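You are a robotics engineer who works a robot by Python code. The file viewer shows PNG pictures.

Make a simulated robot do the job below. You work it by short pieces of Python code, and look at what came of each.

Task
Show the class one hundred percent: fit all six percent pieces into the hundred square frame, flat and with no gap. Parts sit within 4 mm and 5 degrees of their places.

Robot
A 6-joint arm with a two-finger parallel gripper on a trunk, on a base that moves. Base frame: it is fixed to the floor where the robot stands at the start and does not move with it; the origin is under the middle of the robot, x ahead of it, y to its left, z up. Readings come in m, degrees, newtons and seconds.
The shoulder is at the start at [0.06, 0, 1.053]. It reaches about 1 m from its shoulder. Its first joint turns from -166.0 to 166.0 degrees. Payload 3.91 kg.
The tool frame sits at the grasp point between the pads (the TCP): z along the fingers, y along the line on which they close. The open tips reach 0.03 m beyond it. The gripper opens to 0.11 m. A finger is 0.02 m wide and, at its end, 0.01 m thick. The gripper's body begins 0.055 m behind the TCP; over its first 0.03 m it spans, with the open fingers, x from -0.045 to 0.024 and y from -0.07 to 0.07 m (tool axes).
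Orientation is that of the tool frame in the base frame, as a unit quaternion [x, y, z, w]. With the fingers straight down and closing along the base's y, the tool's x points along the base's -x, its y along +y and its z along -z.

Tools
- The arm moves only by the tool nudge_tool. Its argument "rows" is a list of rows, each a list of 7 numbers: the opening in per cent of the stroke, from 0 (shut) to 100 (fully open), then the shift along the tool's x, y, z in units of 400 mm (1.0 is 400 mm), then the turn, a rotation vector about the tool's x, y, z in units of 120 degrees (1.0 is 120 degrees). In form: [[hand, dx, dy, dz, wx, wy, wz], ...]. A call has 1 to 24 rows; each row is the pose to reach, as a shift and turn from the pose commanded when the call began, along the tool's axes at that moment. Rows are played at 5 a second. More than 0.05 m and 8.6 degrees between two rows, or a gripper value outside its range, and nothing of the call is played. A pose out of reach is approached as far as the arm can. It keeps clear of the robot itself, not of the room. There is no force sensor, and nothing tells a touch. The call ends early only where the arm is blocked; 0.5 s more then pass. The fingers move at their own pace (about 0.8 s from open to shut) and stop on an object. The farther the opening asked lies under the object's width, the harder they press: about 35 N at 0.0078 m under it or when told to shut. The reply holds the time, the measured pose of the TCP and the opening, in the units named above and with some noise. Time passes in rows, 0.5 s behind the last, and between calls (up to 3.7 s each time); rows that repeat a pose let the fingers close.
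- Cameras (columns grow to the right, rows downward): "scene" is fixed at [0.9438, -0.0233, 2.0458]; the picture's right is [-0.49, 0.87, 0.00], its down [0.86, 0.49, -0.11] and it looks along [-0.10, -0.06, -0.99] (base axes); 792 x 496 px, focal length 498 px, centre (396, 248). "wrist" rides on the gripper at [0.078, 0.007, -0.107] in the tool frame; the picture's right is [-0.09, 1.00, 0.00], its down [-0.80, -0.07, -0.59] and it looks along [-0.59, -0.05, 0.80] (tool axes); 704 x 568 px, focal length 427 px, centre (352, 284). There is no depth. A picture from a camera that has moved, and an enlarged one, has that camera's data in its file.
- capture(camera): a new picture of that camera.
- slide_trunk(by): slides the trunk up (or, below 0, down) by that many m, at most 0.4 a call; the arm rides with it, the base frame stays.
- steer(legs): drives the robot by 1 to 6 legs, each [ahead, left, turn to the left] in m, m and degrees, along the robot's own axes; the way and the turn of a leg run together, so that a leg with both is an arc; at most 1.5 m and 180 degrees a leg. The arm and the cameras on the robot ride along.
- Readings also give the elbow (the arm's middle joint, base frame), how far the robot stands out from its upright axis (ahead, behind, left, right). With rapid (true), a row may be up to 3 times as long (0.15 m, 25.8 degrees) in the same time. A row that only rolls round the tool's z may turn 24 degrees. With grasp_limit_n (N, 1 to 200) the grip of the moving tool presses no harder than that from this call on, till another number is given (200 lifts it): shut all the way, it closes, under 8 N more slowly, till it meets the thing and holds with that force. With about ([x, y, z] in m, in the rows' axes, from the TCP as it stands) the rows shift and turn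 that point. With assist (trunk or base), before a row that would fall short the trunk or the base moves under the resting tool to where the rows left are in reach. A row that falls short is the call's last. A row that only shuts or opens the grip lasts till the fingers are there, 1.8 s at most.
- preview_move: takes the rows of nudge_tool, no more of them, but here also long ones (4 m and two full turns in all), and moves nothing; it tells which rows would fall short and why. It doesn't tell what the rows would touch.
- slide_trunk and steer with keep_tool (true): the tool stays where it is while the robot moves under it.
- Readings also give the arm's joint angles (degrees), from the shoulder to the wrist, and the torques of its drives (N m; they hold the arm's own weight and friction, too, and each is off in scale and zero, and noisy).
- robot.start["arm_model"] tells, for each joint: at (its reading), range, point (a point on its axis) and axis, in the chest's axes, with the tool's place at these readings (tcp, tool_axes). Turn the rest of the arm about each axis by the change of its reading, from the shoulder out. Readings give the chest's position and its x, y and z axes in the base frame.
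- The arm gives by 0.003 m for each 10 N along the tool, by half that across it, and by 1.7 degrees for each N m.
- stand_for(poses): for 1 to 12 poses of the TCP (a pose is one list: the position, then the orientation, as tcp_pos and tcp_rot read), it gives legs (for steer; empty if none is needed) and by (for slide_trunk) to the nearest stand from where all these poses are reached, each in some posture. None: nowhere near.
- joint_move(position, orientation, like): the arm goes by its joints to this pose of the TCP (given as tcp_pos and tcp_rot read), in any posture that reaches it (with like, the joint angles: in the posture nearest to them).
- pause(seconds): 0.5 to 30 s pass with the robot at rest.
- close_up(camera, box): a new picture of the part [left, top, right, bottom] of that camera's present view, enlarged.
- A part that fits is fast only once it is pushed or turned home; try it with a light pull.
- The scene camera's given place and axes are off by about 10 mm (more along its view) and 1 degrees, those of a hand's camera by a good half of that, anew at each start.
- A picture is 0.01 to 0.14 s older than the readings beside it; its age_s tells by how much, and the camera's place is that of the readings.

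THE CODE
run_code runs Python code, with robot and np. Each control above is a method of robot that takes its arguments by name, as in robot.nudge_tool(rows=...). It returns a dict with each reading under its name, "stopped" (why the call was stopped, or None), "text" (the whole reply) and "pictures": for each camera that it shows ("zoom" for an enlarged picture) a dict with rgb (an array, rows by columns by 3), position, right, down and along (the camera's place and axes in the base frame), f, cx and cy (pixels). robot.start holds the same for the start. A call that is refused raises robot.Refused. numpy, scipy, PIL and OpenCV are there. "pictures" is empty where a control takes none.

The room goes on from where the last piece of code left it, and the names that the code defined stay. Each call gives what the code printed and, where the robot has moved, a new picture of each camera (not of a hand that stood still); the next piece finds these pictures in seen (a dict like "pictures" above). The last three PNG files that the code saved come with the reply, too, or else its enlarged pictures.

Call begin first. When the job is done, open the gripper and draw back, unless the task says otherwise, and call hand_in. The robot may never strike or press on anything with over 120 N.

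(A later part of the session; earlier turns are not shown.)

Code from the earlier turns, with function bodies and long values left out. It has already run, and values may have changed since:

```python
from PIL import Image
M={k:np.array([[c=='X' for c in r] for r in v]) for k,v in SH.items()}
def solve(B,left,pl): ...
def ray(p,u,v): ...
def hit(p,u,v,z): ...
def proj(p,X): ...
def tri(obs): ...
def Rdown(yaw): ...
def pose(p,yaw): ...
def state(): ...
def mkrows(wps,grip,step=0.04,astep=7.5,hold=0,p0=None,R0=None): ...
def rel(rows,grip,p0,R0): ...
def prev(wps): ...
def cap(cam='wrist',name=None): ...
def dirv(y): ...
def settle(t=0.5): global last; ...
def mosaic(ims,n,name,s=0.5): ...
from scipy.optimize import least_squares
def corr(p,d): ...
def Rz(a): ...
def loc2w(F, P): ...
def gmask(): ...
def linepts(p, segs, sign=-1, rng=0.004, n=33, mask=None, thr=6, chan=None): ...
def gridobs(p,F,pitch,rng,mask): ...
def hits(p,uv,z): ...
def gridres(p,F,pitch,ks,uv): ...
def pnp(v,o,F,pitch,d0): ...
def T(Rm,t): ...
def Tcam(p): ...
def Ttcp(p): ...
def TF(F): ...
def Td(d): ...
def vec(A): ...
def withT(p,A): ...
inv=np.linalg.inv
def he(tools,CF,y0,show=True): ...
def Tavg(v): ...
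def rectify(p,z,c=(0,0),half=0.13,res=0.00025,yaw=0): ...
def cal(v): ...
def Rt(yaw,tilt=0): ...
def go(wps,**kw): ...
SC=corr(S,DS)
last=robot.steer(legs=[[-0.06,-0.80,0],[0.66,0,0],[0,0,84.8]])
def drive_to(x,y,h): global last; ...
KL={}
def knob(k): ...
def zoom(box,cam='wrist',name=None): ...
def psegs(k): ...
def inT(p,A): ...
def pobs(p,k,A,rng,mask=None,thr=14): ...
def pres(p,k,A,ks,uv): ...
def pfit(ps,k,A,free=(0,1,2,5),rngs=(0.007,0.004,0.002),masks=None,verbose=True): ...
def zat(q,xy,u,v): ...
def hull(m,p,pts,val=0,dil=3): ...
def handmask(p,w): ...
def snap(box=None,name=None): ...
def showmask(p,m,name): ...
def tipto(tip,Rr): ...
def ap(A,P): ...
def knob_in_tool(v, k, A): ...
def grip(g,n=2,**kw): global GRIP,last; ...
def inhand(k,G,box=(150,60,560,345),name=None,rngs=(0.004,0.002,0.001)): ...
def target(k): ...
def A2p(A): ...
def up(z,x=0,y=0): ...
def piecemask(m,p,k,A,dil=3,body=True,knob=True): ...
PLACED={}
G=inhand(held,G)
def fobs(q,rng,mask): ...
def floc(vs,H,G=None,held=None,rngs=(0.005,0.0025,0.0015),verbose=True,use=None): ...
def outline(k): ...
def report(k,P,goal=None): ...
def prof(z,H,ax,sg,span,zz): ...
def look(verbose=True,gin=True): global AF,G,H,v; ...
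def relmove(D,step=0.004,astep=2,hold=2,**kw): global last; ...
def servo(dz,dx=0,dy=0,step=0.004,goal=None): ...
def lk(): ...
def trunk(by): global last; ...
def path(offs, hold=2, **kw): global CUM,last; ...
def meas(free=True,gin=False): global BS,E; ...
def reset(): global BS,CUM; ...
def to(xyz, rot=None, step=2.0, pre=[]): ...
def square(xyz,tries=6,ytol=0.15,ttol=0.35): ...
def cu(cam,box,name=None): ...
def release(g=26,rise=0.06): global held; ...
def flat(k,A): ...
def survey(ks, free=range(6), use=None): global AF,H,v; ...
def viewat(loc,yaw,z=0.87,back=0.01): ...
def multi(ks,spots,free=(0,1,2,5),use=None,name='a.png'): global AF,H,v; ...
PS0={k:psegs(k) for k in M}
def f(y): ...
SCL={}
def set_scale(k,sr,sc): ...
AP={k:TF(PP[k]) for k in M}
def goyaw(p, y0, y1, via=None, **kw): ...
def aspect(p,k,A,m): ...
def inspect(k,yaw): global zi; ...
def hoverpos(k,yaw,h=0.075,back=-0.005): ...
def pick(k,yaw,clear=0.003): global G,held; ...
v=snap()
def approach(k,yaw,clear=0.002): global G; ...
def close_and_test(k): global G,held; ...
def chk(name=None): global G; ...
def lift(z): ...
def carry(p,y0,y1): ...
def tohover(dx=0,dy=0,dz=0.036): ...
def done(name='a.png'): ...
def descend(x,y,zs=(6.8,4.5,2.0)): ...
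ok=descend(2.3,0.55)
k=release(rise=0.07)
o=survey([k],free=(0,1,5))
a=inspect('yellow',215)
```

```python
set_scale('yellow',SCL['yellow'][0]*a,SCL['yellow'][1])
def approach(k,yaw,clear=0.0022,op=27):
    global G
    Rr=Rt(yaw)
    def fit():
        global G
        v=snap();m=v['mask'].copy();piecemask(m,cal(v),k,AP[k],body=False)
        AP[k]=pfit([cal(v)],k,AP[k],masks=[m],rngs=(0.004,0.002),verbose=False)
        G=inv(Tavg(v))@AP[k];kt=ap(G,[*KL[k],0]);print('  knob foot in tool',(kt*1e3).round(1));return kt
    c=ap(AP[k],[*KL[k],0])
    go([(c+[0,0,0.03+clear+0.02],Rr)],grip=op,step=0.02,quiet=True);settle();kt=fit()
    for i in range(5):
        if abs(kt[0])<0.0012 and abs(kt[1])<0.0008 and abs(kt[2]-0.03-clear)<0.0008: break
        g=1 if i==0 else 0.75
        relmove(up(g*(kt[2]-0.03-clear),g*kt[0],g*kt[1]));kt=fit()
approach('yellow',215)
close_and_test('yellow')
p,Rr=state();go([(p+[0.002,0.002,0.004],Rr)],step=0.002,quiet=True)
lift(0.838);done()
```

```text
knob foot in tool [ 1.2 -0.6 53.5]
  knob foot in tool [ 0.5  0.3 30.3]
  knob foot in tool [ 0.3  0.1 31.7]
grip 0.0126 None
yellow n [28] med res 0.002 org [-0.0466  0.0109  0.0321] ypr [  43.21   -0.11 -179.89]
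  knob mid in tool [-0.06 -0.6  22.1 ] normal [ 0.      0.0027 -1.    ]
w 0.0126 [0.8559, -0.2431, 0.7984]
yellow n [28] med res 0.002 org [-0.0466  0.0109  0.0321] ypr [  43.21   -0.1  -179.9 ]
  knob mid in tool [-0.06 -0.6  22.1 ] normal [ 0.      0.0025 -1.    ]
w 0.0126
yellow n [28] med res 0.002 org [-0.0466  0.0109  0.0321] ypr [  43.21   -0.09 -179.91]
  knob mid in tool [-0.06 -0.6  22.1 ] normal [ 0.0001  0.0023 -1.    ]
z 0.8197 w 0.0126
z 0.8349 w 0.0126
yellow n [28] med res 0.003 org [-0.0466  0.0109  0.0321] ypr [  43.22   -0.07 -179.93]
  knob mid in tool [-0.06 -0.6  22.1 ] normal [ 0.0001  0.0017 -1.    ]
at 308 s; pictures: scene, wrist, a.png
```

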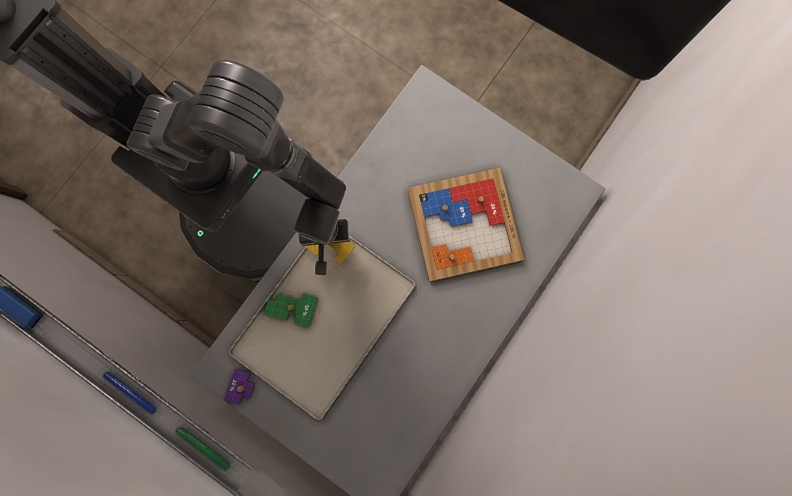

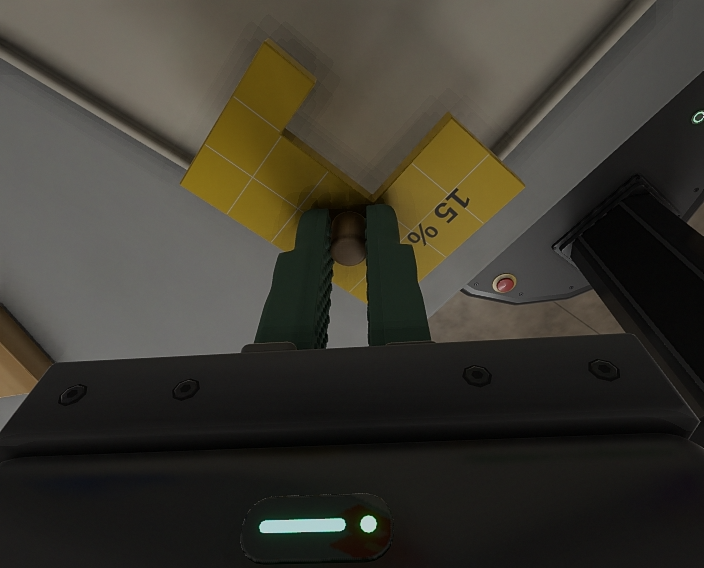

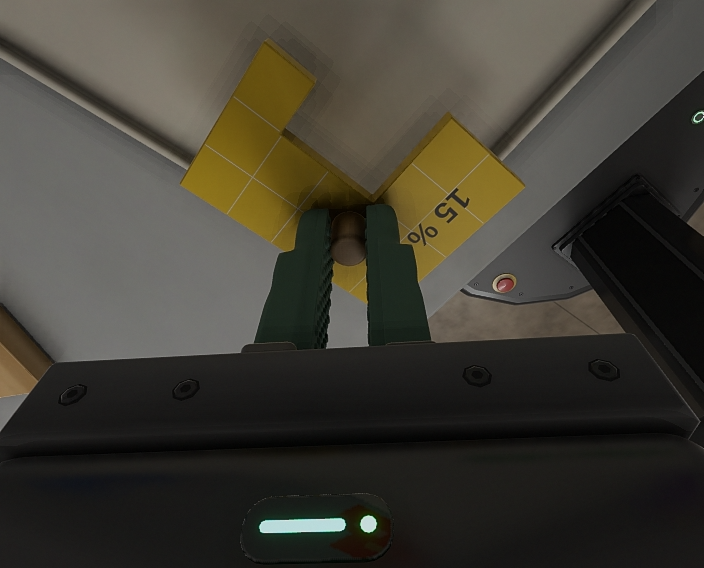

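```python
carry([0.86,-0.20,0.843],215,200)
carry([0.80,-0.02,0.843],200,87)
tohover(-0.55,-0.55,0.04)
to([-0.55,-0.55,20],[0,0,0],step=4);meas()
square([-0.55,-0.55,12])
to([-0.55,-0.55,9.5]);meas(gin=True)
done()
```

```text
at [ 0.8588 -0.1978  0.8447] err mm [-1.2  2.2  1.7] rot err [ 0.02 -0.11  0.04] w 0.0126 j [-13.8, 45.3, 0.0, 106.9, -0.3, 27.7, -101.3]
yellow n [28] med res 0.003 org [-0.0466  0.0109  0.0321] ypr [  43.23   -0.07 -179.93]
  knob mid in tool [-0.06 -0.6  22.1 ] normal [ 0.0001  0.0017 -1.    ]
at [ 0.8005 -0.0201  0.8428] err mm [ 0.5 -0.1 -0.2] rot err [-0.17 -0.16  0.25] w 0.0126 j [-17.0, 58.1, 0.0, 73.2, -0.2, 48.7, 14.6]
yellow n [29] med res 0.003 org [-0.0466  0.0109  0.0321] ypr [  43.24   -0.06 -179.96]
  knob mid in tool [-0.06 -0.6  22.11] normal [ 0.0003  0.0012 -1.    ]
at [0.6578 0.1249 0.8421] err mm [ 0.8 -1.   0.6] rot err [ 0.17  0.37 -0.06] w 0.0126 j [-25.2, 78.2, 0.0, 26.8, 0.4, 74.5, 23.6]
yellow n [29] med res 0.002 org [-0.0466  0.0109  0.0321] ypr [  43.24   -0.04 -179.96]
  knob mid in tool [-0.07 -0.6  22.13] normal [ 0.0001  0.001  -1.    ]
  floc n {'floor': 33, 'orange': 16, 'red': 18, 'blue': 0} med 0.006
  yellow offset mm [-0.61  0.24 38.41] rot [ 0.39  0.21 -0.08] max corner xy 0.7 z range 37.91 38.88
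  E [-0.61  0.24 38.41  0.39  0.21 -0.08] cmd [-0.61  0.24 38.41] z 37.91..38.89
  E [-0.63 -0.85 21.16  0.14 -0.23 -0.08] cmd [-0.59 -0.7  20.58] z 20.87..21.36
  E [-0.91 -0.08 13.69 -0.39 -0.17 -0.08] cmd [-0.67 -0.39 12.56] z 13.26..14.17
  E [-0.52 -0.12 12.43 -0.02  0.24 -0.2 ] cmd [-0.54 -0.44 12.11] z 12.31..12.65
  E [ 0.07 -0.74 12.01 -0.19  0.24 -0.18] cmd [-0.43 -0.59 12.  ] z 11.77..12.35
  E [-0.34 -1.12 12.66  0.15  0.12 -0.16] cmd [-0.52 -0.65 12.11] z 12.45..12.89
  E [-0.49 -0.42 11.43 -0.05  0.12  0.02] cmd [-0.54 -0.53 11.92] z 11.34..11.56
  E [-0.95 -0.95  9.72 -0.02  0.14  0.01] cmd [-0.6  -0.6   9.53] z 9.65..9.85
at 331 s; pictures: scene, wrist, a.png
```

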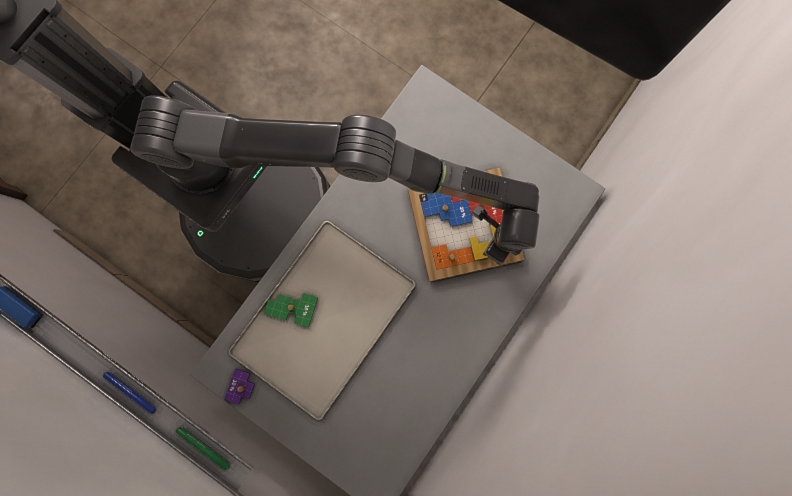

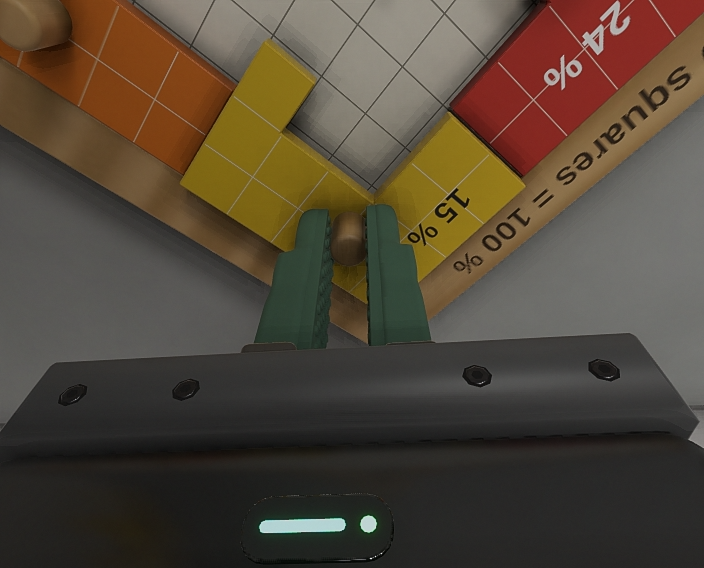

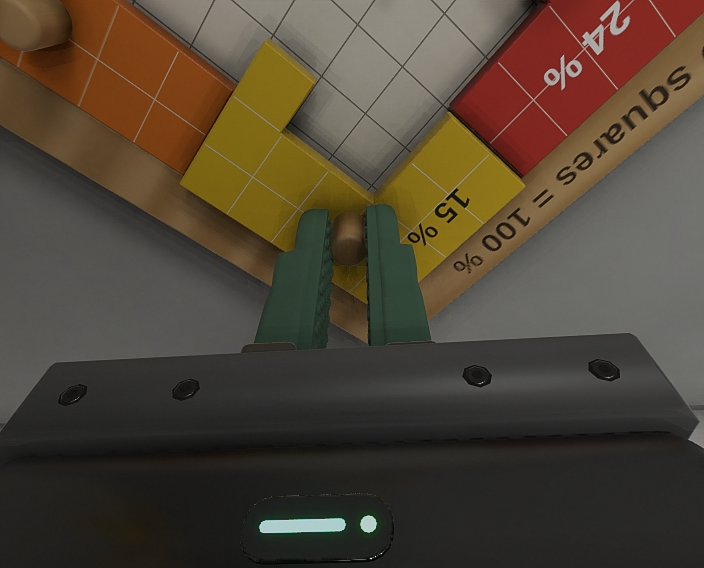

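```python
ok=descend(-0.55,-0.55)
if ok:
    to([0.7,0.3,1.1],step=1);meas(False,True)
    to([0.7,0.3,-0.3],step=1);meas(False,True)
done()
```

```text
E [-0.13 -0.6   6.7  -0.01  0.13  0.  ] cmd [-0.55 -0.55  6.8 ] z 6.63..6.82
  E [-0.27 -0.08  4.58 -0.01  0.13 -0.  ] cmd [-0.55 -0.55  4.5 ] z 4.52..4.71
  E [-0.58 -0.64  2.62 -0.01  0.15 -0.  ] cmd [-0.55 -0.55  2.  ] z 2.55..2.77
  E [ 0.41  0.63  1.83 -0.    0.14 -0.01] cmd [0.7 0.3 1.1] z 1.76..1.96
  E [ 0.71  0.65  0.63 -0.    0.25  0.  ] cmd [ 0.7  0.3 -0.3] z 0.52..0.86
at 338 s; pictures: scene, wrist, a.png
```

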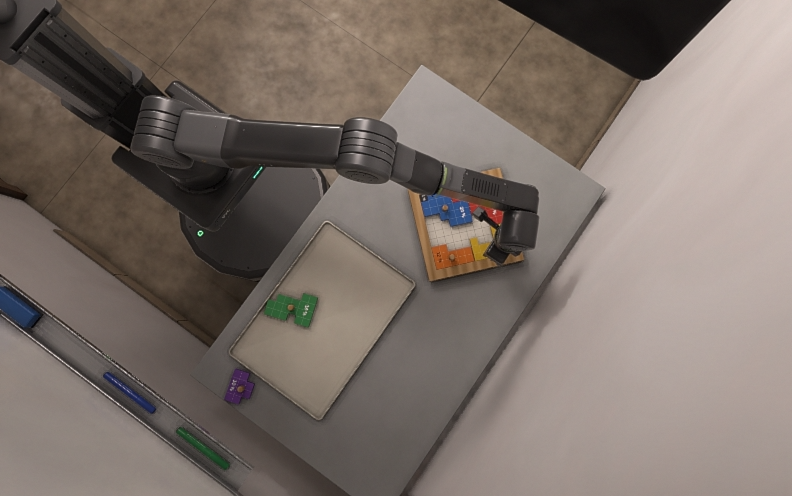

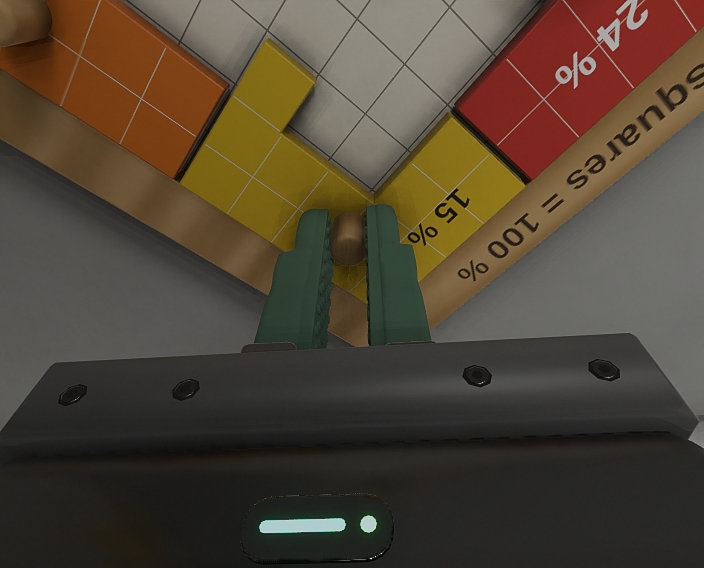

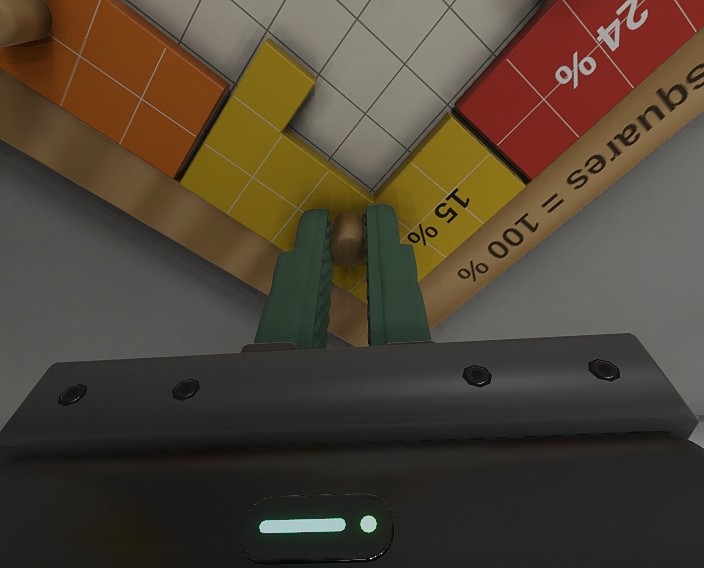

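```python
to([0.55,0.3,-1.0],step=1);meas(False,True)
k=release(rise=0.07);PLACED[k]=flat(k,PLACED[k])
GRIP=100
o,qs,ms=multi(list(PLACED),[((0.03,0.0),90,0.90),((0.01,0.02),180,0.90),((0.0,-0.01),10,0.90)],free=range(6),use=[])
```

```text
E [0.72 0.34 0.44 0.05 0.21 0.  ] cmd [ 0.55  0.3  -1.  ] z 0.29..0.67
grip 0.0286 None
  floc n {'floor': 69, 'orange': 0, 'red': 0, 'blue': 0, 'yellow': 0} med 0.011
  floc n {'floor': 71, 'orange': 0, 'red': 0, 'blue': 0, 'yellow': 0} med 0.01
  floc n {'floor': 77, 'orange': 0, 'red': 0, 'blue': 0, 'yellow': 0} med 0.008
orange n [37, 6, 32] med res 0.019 org [ 0.0406 -0.0008  0.008 ] ypr [-89.98  -0.01   0.06]
  orange offset mm [ 0.65 -0.76  0.  ] rot [-0.01 -0.06  0.02] max corner xy 0.77 z range -0.04 0.03
red n [72, 85, 36] med res 0.034 org [0.0192 0.1008 0.0081] ypr [179.99  -0.05  -0.06]
  red offset mm [-0.77  0.78  0.08] rot [ 0.06  0.05 -0.01] max corner xy 0.8 z range 0.01 0.17
blue n [35, 67, 77] med res 0.027 org [-0.1006 -0.1001  0.0081] ypr [ 0.02  0.01 -0.03]
  blue offset mm [-0.65 -0.1   0.05] rot [-0.03  0.01  0.02] max corner xy 0.67 z range 0.01 0.09
yellow n [45, 48, 42] med res 0.044 org [0.1008 0.1004 0.0081] ypr [-179.97   -0.1    -0.15]
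  yellow offset mm [0.78 0.41 0.05] rot [0.15 0.1  0.03] max corner xy 0.82 z range -0.15 0.25
at 354 s; pictures: scene, wrist, a.png
```

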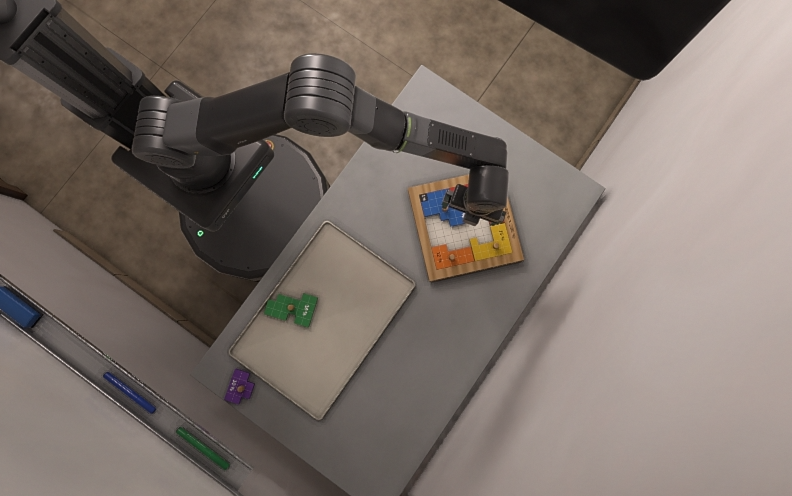

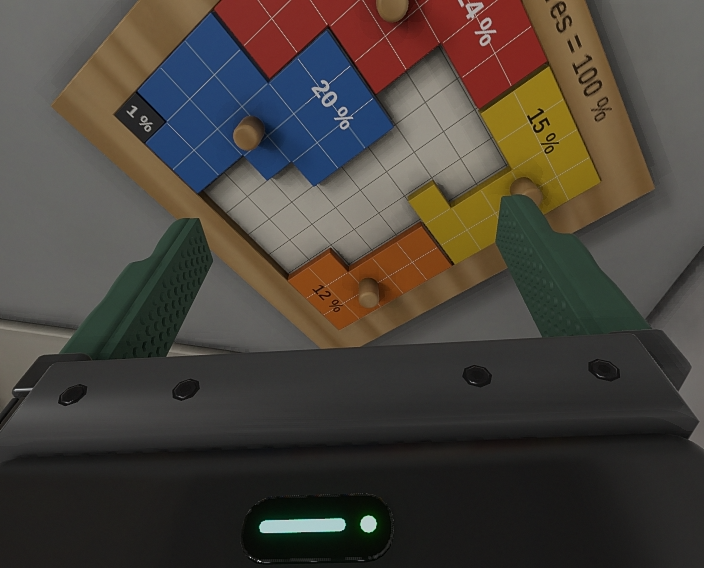

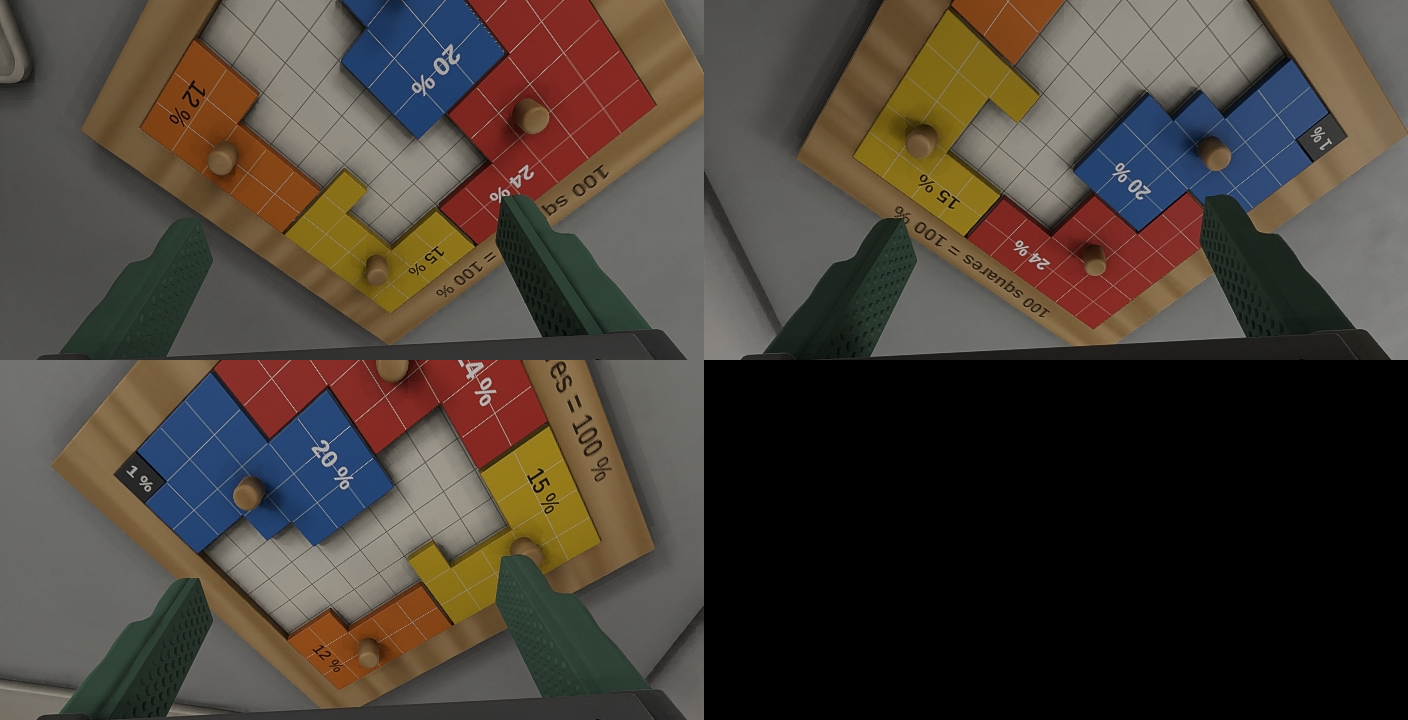

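```python
def refine(k,A0,qs,ms):
    A0=flat(k,A0);O=[pobs(p,k,A0,0.002,mm) for p,mm in zip(qs,ms)];h,w=M[k].shape
    def f(y):
        A=A0@Td(np.r_[y[:2],0,0,0,y[2]]);out=[]
        for p,(ks,uv) in zip(qs,O):
            if len(ks)==0: continue
            L=hits(inT(p,A),uv,0);ax=PS0[k][ks,2].astype(int);c=np.array([h*.01,w*.01])[ax]
            out.append((L[np.arange(len(ks)),ax]-(c+(PS0[k][ks,ax]-c)*y[3:5][ax]))*1e3)
        return np.concatenate(out)
    s=least_squares(f,[0,0,0,*SCL[k]],x_scale='jac',loss='cauchy',f_scale=0.05)
    print(k,np.round(SCL[k],4),s.x[3:].round(4),np.median(abs(s.fun)).round(3))
    set_scale(k,*s.x[3:]);PLACED[k]=A0@Td(np.r_[s.x[:2],0,0,0,s.x[2]]);report(k,PLACED[k])
for k in list(PLACED): refine(k,o[k],qs,ms)
GRIP=50
goyaw(hoverpos('green',70),10,70);settle()
a=inspect('green',70)
```

```text
orange [0.993  0.9837] [0.9931 0.9827] 0.017
  orange offset mm [ 0.66 -0.76  0.  ] rot [0.   0.   0.01] max corner xy 0.77 z range 0.0 0.0
red [0.9919 0.9918] [0.9931 0.9926] 0.031
  red offset mm [-0.78  0.8   0.  ] rot [ 0.    0.   -0.01] max corner xy 0.81 z range 0.0 0.0
blue [0.9925 0.9918] [0.9932 0.9926] 0.026
  blue offset mm [-0.66 -0.12  0.  ] rot [0.   0.   0.03] max corner xy 0.69 z range 0.0 0.0
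yellow [0.9902 0.9902] [0.9913 0.9934] 0.016
  yellow offset mm [0.79 0.41 0.  ] rot [ 0.    0.   -0.01] max corner xy 0.79 z range 0.0 0.0
at [ 1.0554 -0.2382  0.8636] err mm [-2.3  0.5 -1.4] rot err [-0.07  0.09  0.05] w 0.0549 j [14.9, 43.2, 0.0, 104.6, 0.2, 32.1, -0.3]
green n [67] med res 0.015 org [ 1.0285 -0.317   0.7622] ypr [13.87  0.    0.  ]
  aspect 1.00116 res 0.0026 z 0.7622 tilt [-0.04  0.02]
at 359 s; pictures: scene, wrist, a.png
```

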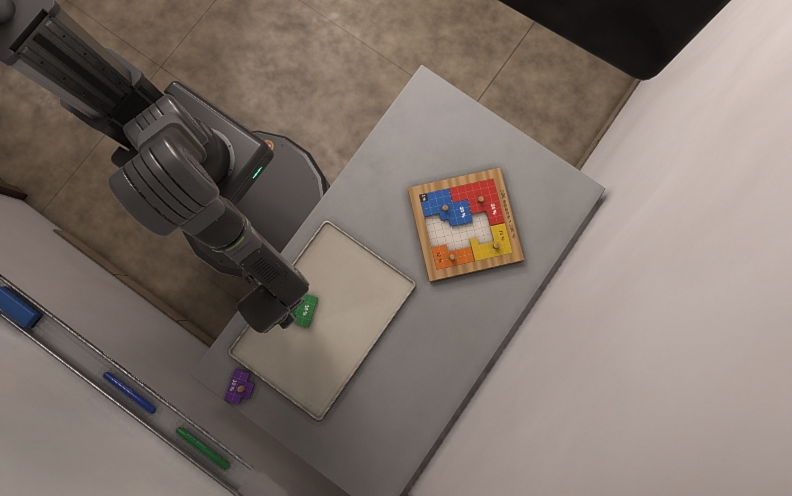

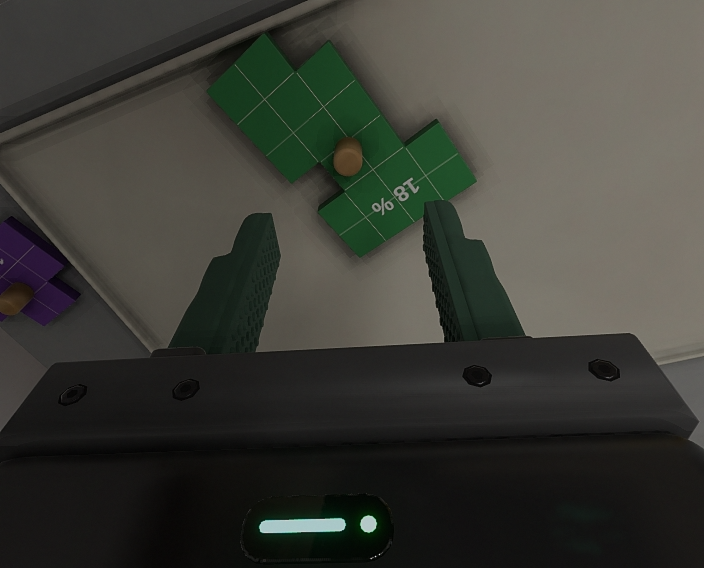

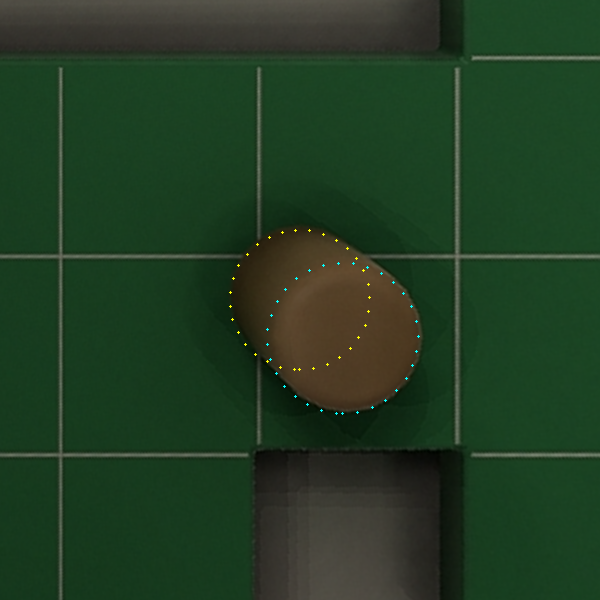

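```python
set_scale('green',SCL['green'][0]*a*1.0004,SCL['green'][1]*1.0004)
approach('green',70)
close_and_test('green')
p,Rr=state();go([(p+[0.0,0.003,0.004],Rr)],step=0.002,quiet=True)
lift(0.842);done()
```

```text
knob foot in tool [ 1.5  1.8 53.9]
  knob foot in tool [ 0.2  0.4 32.4]
grip 0.0125 None
green n [37] med res 0.003 org [0.0782 0.0004 0.0312] ypr [-123.96   -0.28  179.87]
  knob mid in tool [ 0.26 -0.65 21.6 ] normal [-0.0046 -0.0027 -1.    ]
w 0.0125 [1.0547, -0.2445, 0.7967]
green n [37] med res 0.003 org [0.0782 0.0004 0.0312] ypr [-123.96   -0.27  179.87]
  knob mid in tool [ 0.26 -0.65 21.6 ] normal [-0.0045 -0.0026 -1.    ]
w 0.0125
green n [37] med res 0.004 org [0.0782 0.0004 0.0312] ypr [-123.96   -0.26  179.86]
  knob mid in tool [ 0.26 -0.65 21.6 ] normal [-0.0044 -0.0024 -1.    ]
z 0.8178 w 0.0125
z 0.8353 w 0.0125
z 0.8417 w 0.0125
green n [37] med res 0.004 org [0.0782 0.0004 0.0312] ypr [-123.93   -0.22  179.84]
  knob mid in tool [ 0.26 -0.65 21.6 ] normal [-0.0045 -0.0017 -1.    ]
at 375 s; pictures: scene, wrist, a.png
```

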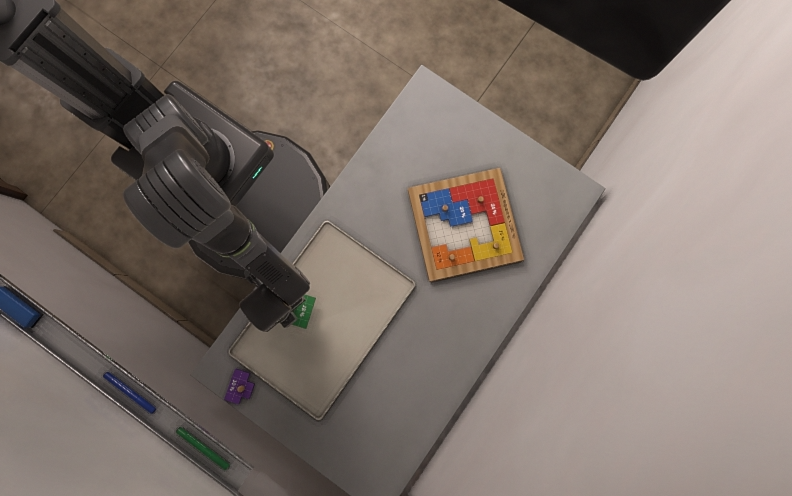

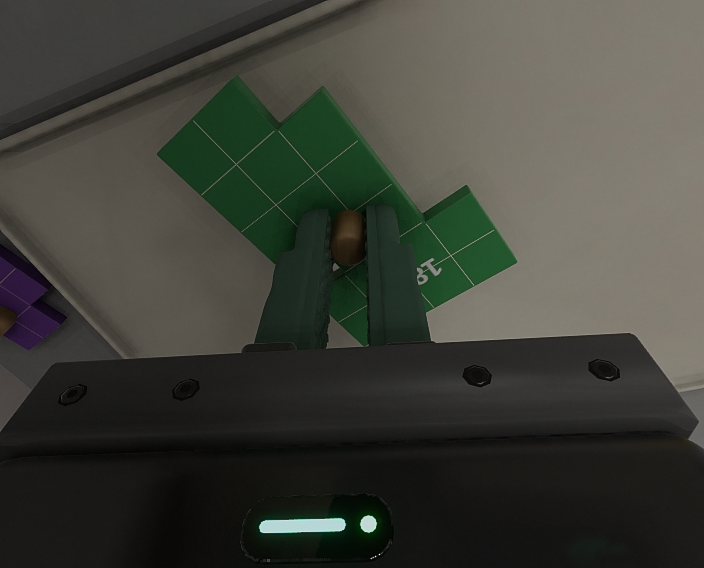

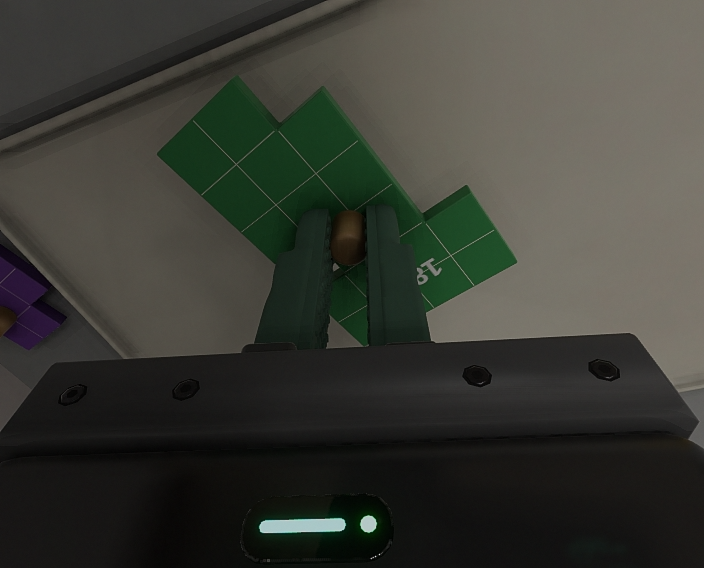

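```python
carry([0.85,-0.06,0.843],70,99)
tohover(0,0.4,0.04)
to([0,0.4,27],[0,0,0],step=4);meas()
to([0,0.4,18],[0,0,0],step=4);meas()
square([0,0.4,12],ytol=0.12)
to([0,0.4,9.6]);meas(gin=True)
done()
```

```text
at [ 0.8502 -0.0607  0.8427] err mm [ 0.2 -0.7 -0.3] rot err [-0.27  0.38 -0.24] w 0.0125 j [-12.4, 54.5, 0.0, 81.6, 0.4, 44.1, -2.0]
green n [37] med res 0.003 org [0.0782 0.0004 0.0313] ypr [-123.91   -0.21  179.83]
  knob mid in tool [ 0.26 -0.65 21.6 ] normal [-0.0044 -0.0014 -1.    ]
at [0.6579 0.0529 0.8407] err mm [-1.4  1.3 -1. ] rot err [ 0.43 -0.29  0.08] w 0.0125 j [-27.5, 68.0, 0.0, 50.2, -0.7, 61.0, 13.4]
green n [37] med res 0.004 org [0.0782 0.0004 0.0313] ypr [-123.89   -0.2   179.83]
  knob mid in tool [ 0.26 -0.65 21.61] normal [-0.0045 -0.0012 -1.    ]
  floc n {'floor': 14, 'orange': 21, 'red': 75, 'blue': 32, 'yellow': 0} med 0.014
  green offset mm [ 1.08  1.95 38.93] rot [ 0.21 -0.57  0.07] max corner xy 2.0 z range 38.53 39.49
  E [ 1.08  1.95 38.93  0.21 -0.57  0.07] cmd [ 1.08  1.95 38.93] z 38.53..39.49
  E [ 0.34 -0.61 27.94 -0.25  0.01  0.07] cmd [ 0.17 -0.1  27.47] z 27.69..28.22
  E [-0.59 -0.53 18.69 -0.25  0.02  0.08] cmd [-0.2   0.09 18.23] z 18.43..18.96
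  E [-0.67  0.66 11.71 -0.26  0.02  0.08] cmd [-0.17  0.47 11.93] z 11.44..12.00
  E [-0.14 -0.14  9.26 -0.25  0.01  0.04] cmd [-0.03  0.29  9.53] z 9.01..9.54
at 390 s; pictures: scene, wrist, a.png
```

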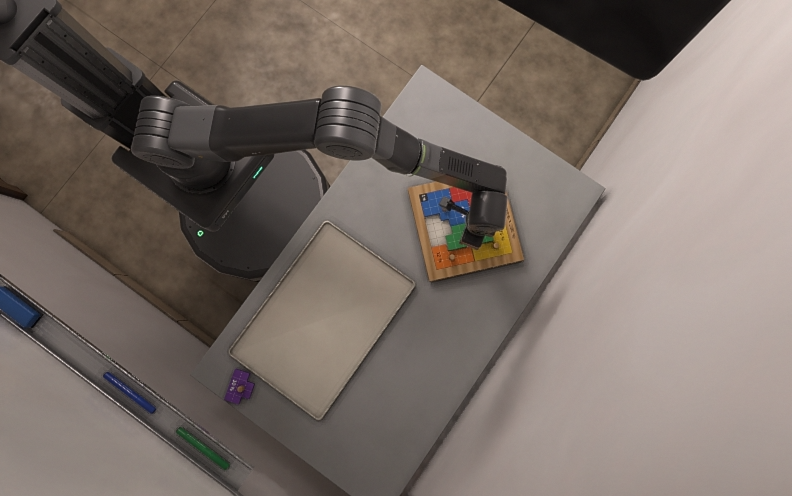

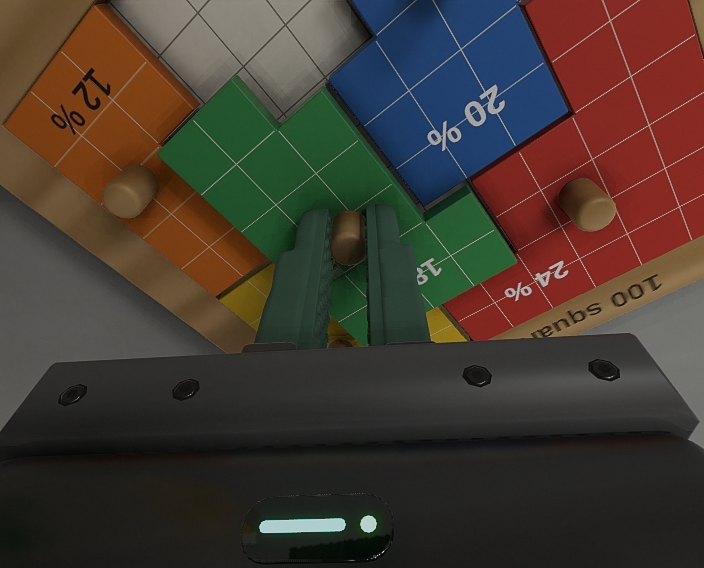

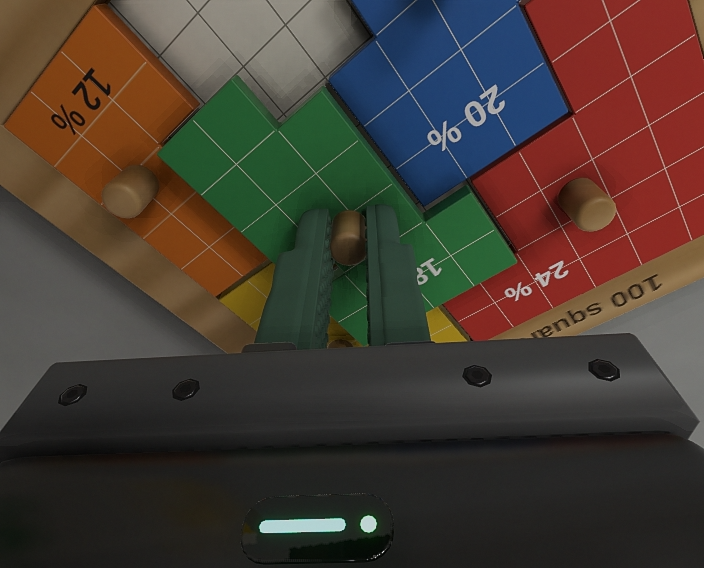

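```python
ok=descend(0,0.55)
if ok:
    to([0.3,0.5,-0.3],step=1);meas(False,True)
done()
```

```text
E [ 0.56  0.08  6.82 -0.26 -0.    0.04] cmd [0.   0.55 6.8 ] z 6.57..7.11
  E [ 0.02 -0.07  5.11 -0.27 -0.    0.03] cmd [0.   0.55 4.5 ] z 4.84..5.41
  E [-0.27  0.3   2.6  -0.27 -0.    0.02] cmd [0.   0.55 2.  ] z 2.34..2.90
  E [ 0.34  0.43  0.37 -0.27 -0.01  0.01] cmd [ 0.3  0.5 -0.3] z 0.11..0.67
at 396 s; pictures: scene, wrist, a.png
```

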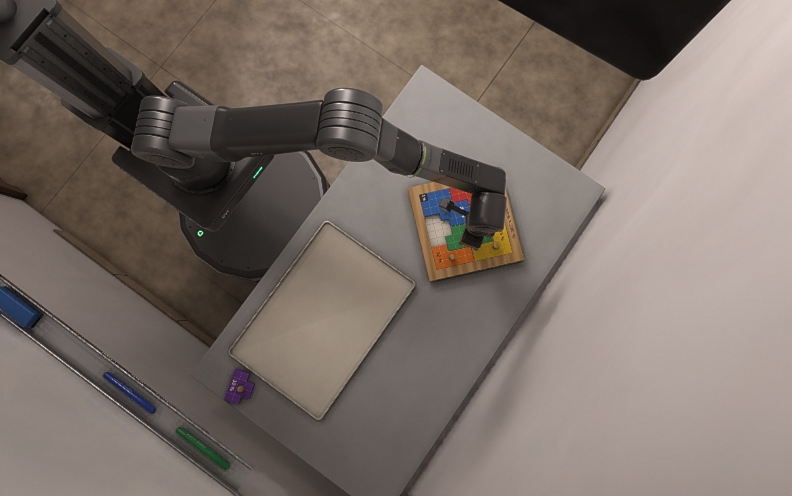

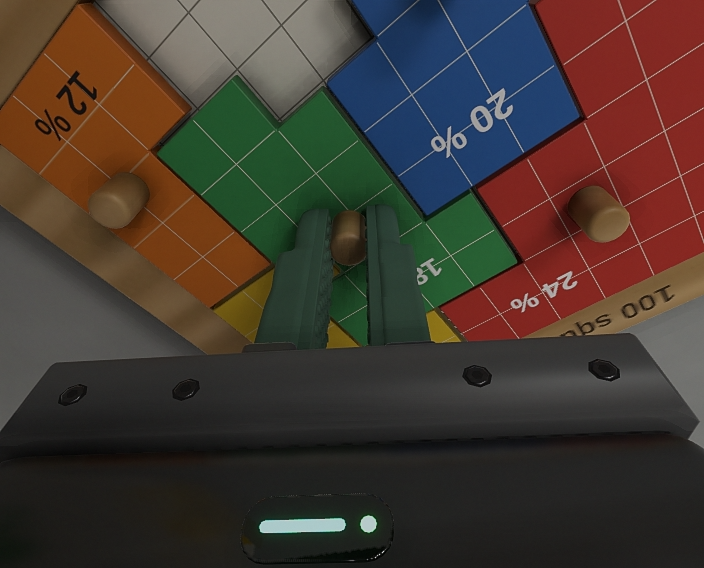

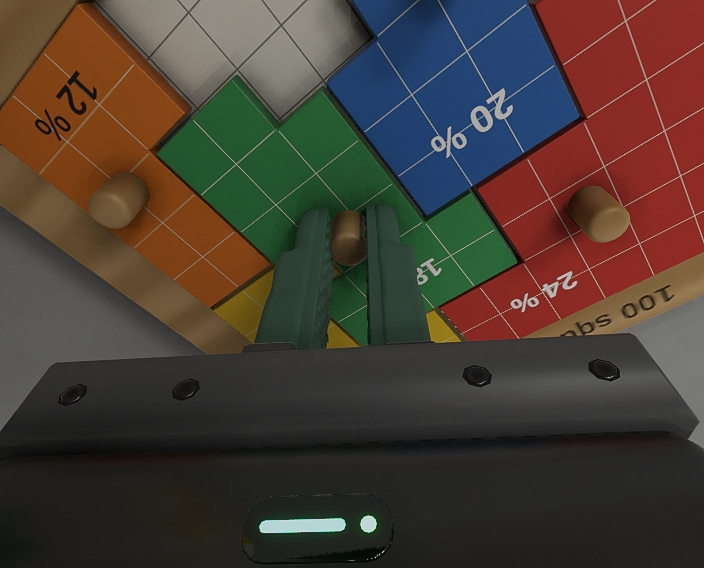

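```python
k=release(rise=0.075);PLACED[k]=flat(k,PLACED[k])
GRIP=100
o,qs,ms=multi(['green'],[((0.03,0.0),100,0.90),((0.01,-0.02),20,0.89)],free=range(6),name='b.png')
refine('green',o['green'],qs,ms)
for k in ['orange','blue','red','yellow']: report(k,pfit(qs,k,PLACED[k],free=(0,1,5),rngs=(0.002,),masks=ms,verbose=False))
X,Y,Hh=last['robot x, y, heading']
for uv in [(0,275),(126,371),(252,467)]:
    L=hit(SC,*uv,0.916);print('ledge',L.round(3),'right of base',((L[:2]-[X,Y])@dirv(Hh-90)).round(3))
GRIP=50
goyaw([1.18,-0.235,0.88],20,-5.3);settle();print(last['stands out'])
go([(hoverpos('purple',-5.3,back=0.03),Rt(-5.3))],step=0.015);settle();print(last['stands out'])
a=inspect('purple',-5.3)
```

```text
grip 0.0285 None
  floc n {'floor': 13, 'orange': 38, 'red': 75, 'blue': 38, 'yellow': 42, 'green': 0} med 0.033
  floc n {'floor': 23, 'orange': 35, 'red': 23, 'blue': 72, 'yellow': 38, 'green': 0} med 0.019
green n [62, 65] med res 0.018 org [-0.0201 -0.0601  0.008 ] ypr [-0.03 -0.02  0.01]
  green offset mm [-0.05 -0.13  0.06] rot [ 0.01 -0.02 -0.03] max corner xy 0.15 z range 0.04 0.08
green [0.9928 0.9922] [0.9924 0.9919] 0.016
  green offset mm [-0.03 -0.12  0.  ] rot [ 0.    0.   -0.03] max corner xy 0.13 z range 0.0 0.0
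  orange offset mm [ 0.67 -0.74  0.  ] rot [ 0.  0. -0.] max corner xy 0.74 z range 0.0 0.0
  blue offset mm [-0.66 -0.12  0.  ] rot [0.   0.   0.04] max corner xy 0.7 z range 0.0 0.0
  red offset mm [-0.77  0.81  0.  ] rot [0.   0.   0.03] max corner xy 0.85 z range 0.0 0.0
  yellow offset mm [0.8  0.22 0.  ] rot [0.   0.   0.05] max corner xy 0.85 z range 0.0 0.0
ledge [ 1.309 -0.822  0.916] right of base 0.475
ledge [ 1.343 -0.459  0.916] right of base 0.474
ledge [ 1.374 -0.111  0.916] right of base 0.472
at [ 1.1782 -0.2348  0.8782] err mm [-1.8  0.2 -1.8] rot err [ 0.11 -0.12 -0.09] w 0.0549 j [28.8, 46.6, 0.0, 91.4, 0.1, 41.8, 61.2]
[0.542, 0.28, 0.28, 0.339]
at [ 1.2605 -0.2477  0.8605] err mm [ 0.5 -3.5  0. ] rot err [ 0.11 -0.01 -0.09] w 0.0549 j [37.0, 52.5, 0.0, 81.8, 0.2, 45.5, 53.0]
[0.547, 0.28, 0.28, 0.424]
purple n [32] med res 0.009 org [ 1.2552 -0.2892  0.7577] ypr [12.32  0.    0.  ]
  aspect 1.00158 res 0.0008 z 0.7575 tilt [-0.02  0.08]
at 412 s; pictures: scene, wrist, b.png, a.png
```

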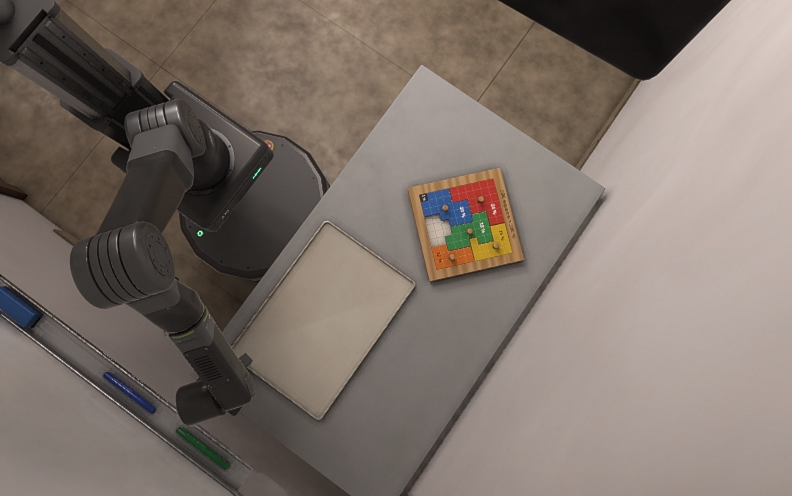

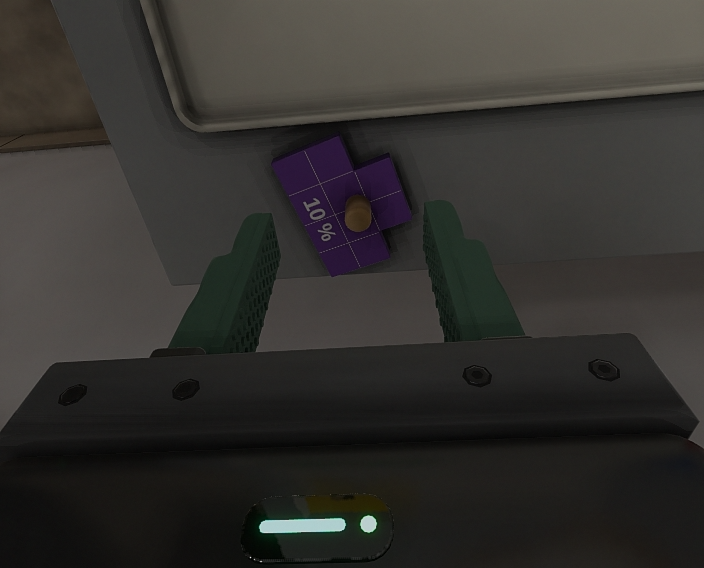

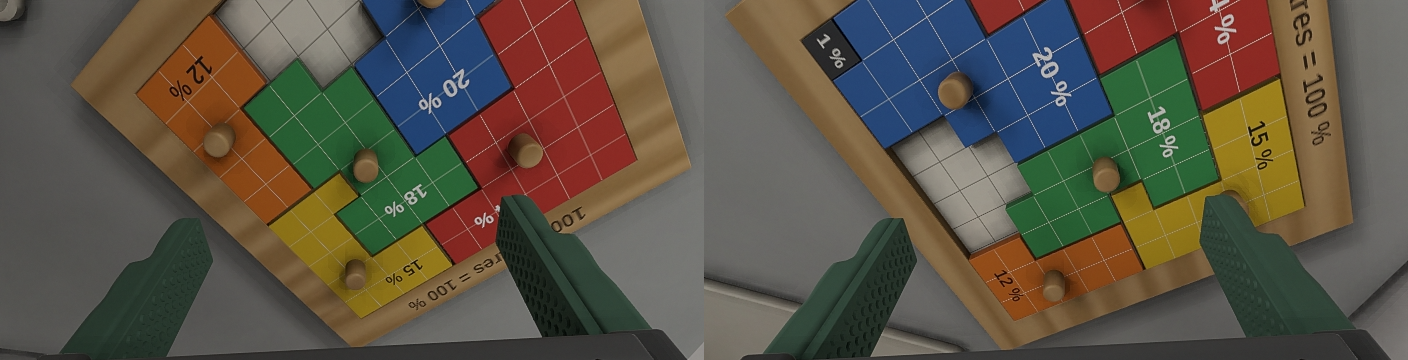

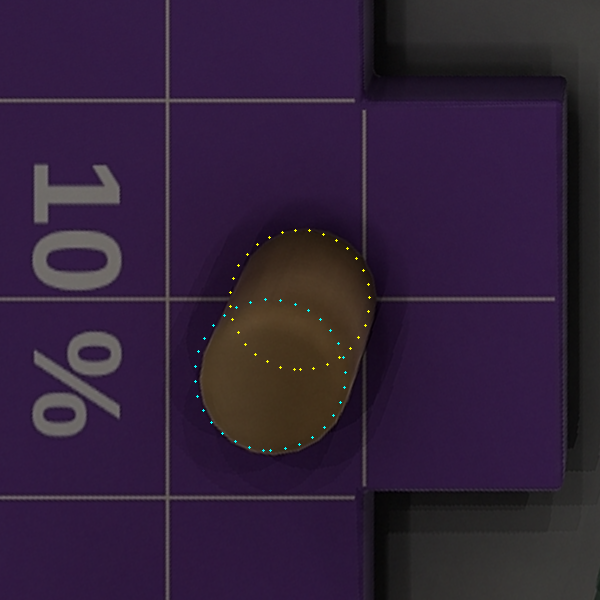

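```python
PLACED['yellow']=pfit(qs,'yellow',PLACED['yellow'],free=(0,1,5),rngs=(0.002,),masks=ms,verbose=False)
set_scale('purple',SCL['purple'][0]*a,SCL['purple'][1]);KL['purple']=KL['purple']+[0.0001,0.0006]
c=ap(AP['purple'],[*KL['purple'],0]);go([(c+[-0.012,0,0.075],Rt(-5.3))],step=0.012,grip=27)
approach('purple',-5.3);print(last['stands out'])
close_and_test('purple')
p,Rr=state();go([(p+[0,0,0.018],Rr)],step=0.004,quiet=True);chk()
p,Rr=state();go([(p+[-0.02,0.002,0.015],Rr)],step=0.006,quiet=True)
lift(0.842);done()
```

```text
at [ 1.2771 -0.2464  0.8326] err mm [ 1.9  1.  -0.1] rot err [ 0.11 -0.01 -0.09] w 0.03 j [38.1, 56.4, 0.0, 79.4, 0.2, 44.1, 51.9]
  knob foot in tool [-1.4 -0.5 52.9]
  knob foot in tool [-0.1 -0.1 31.4]
[0.552, 0.28, 0.28, 0.45]
grip 0.0126 None
numpy/_core/fromnumeric.py:3860: RuntimeWarning: Mean of empty slice.
  return _methods._mean(a, axis=axis, dtype=dtype,
numpy/_core/_methods.py:144: RuntimeWarning: invalid value encountered in scalar divide
  ret = ret.dtype.type(ret / rcount)
purple n [0] med res nan org [ 1.8784 -0.8016  0.5759] ypr [ 156.34   17.79 -115.03]
  knob mid in tool [1855.32 -785.62  530.22] normal [-0.2452 -0.8818 -0.4028]
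w 0.0126 [1.2859, -0.2487, 0.794]
purple n [0] med res nan org [ 1.8784 -0.8016  0.5759] ypr [ 156.34   17.79 -115.03]
  knob mid in tool [1855.32 -785.62  530.22] normal [-0.2452 -0.8818 -0.4028]
w 0.0126
purple n [0] med res nan org [ 1.8784 -0.8016  0.5759] ypr [ 156.34   17.79 -115.03]
  knob mid in tool [1855.32 -785.62  530.22] normal [-0.2452 -0.8818 -0.4028]
purple n [0] med res nan org [ 1.8784 -0.8016  0.5759] ypr [ 156.34   17.79 -115.03]
  knob mid in tool [1855.32 -785.62  530.22] normal [-0.2452 -0.8818 -0.4028]
z 0.8421 w 0.0126
purple n [0] med res nan org [ 1.8784 -0.8016  0.5759] ypr [ 156.34   17.79 -115.03]
  knob mid in tool [1855.32 -785.62  530.22] normal [-0.2452 -0.8818 -0.4028]
at 428 s; pictures: scene, wrist, a.png
```

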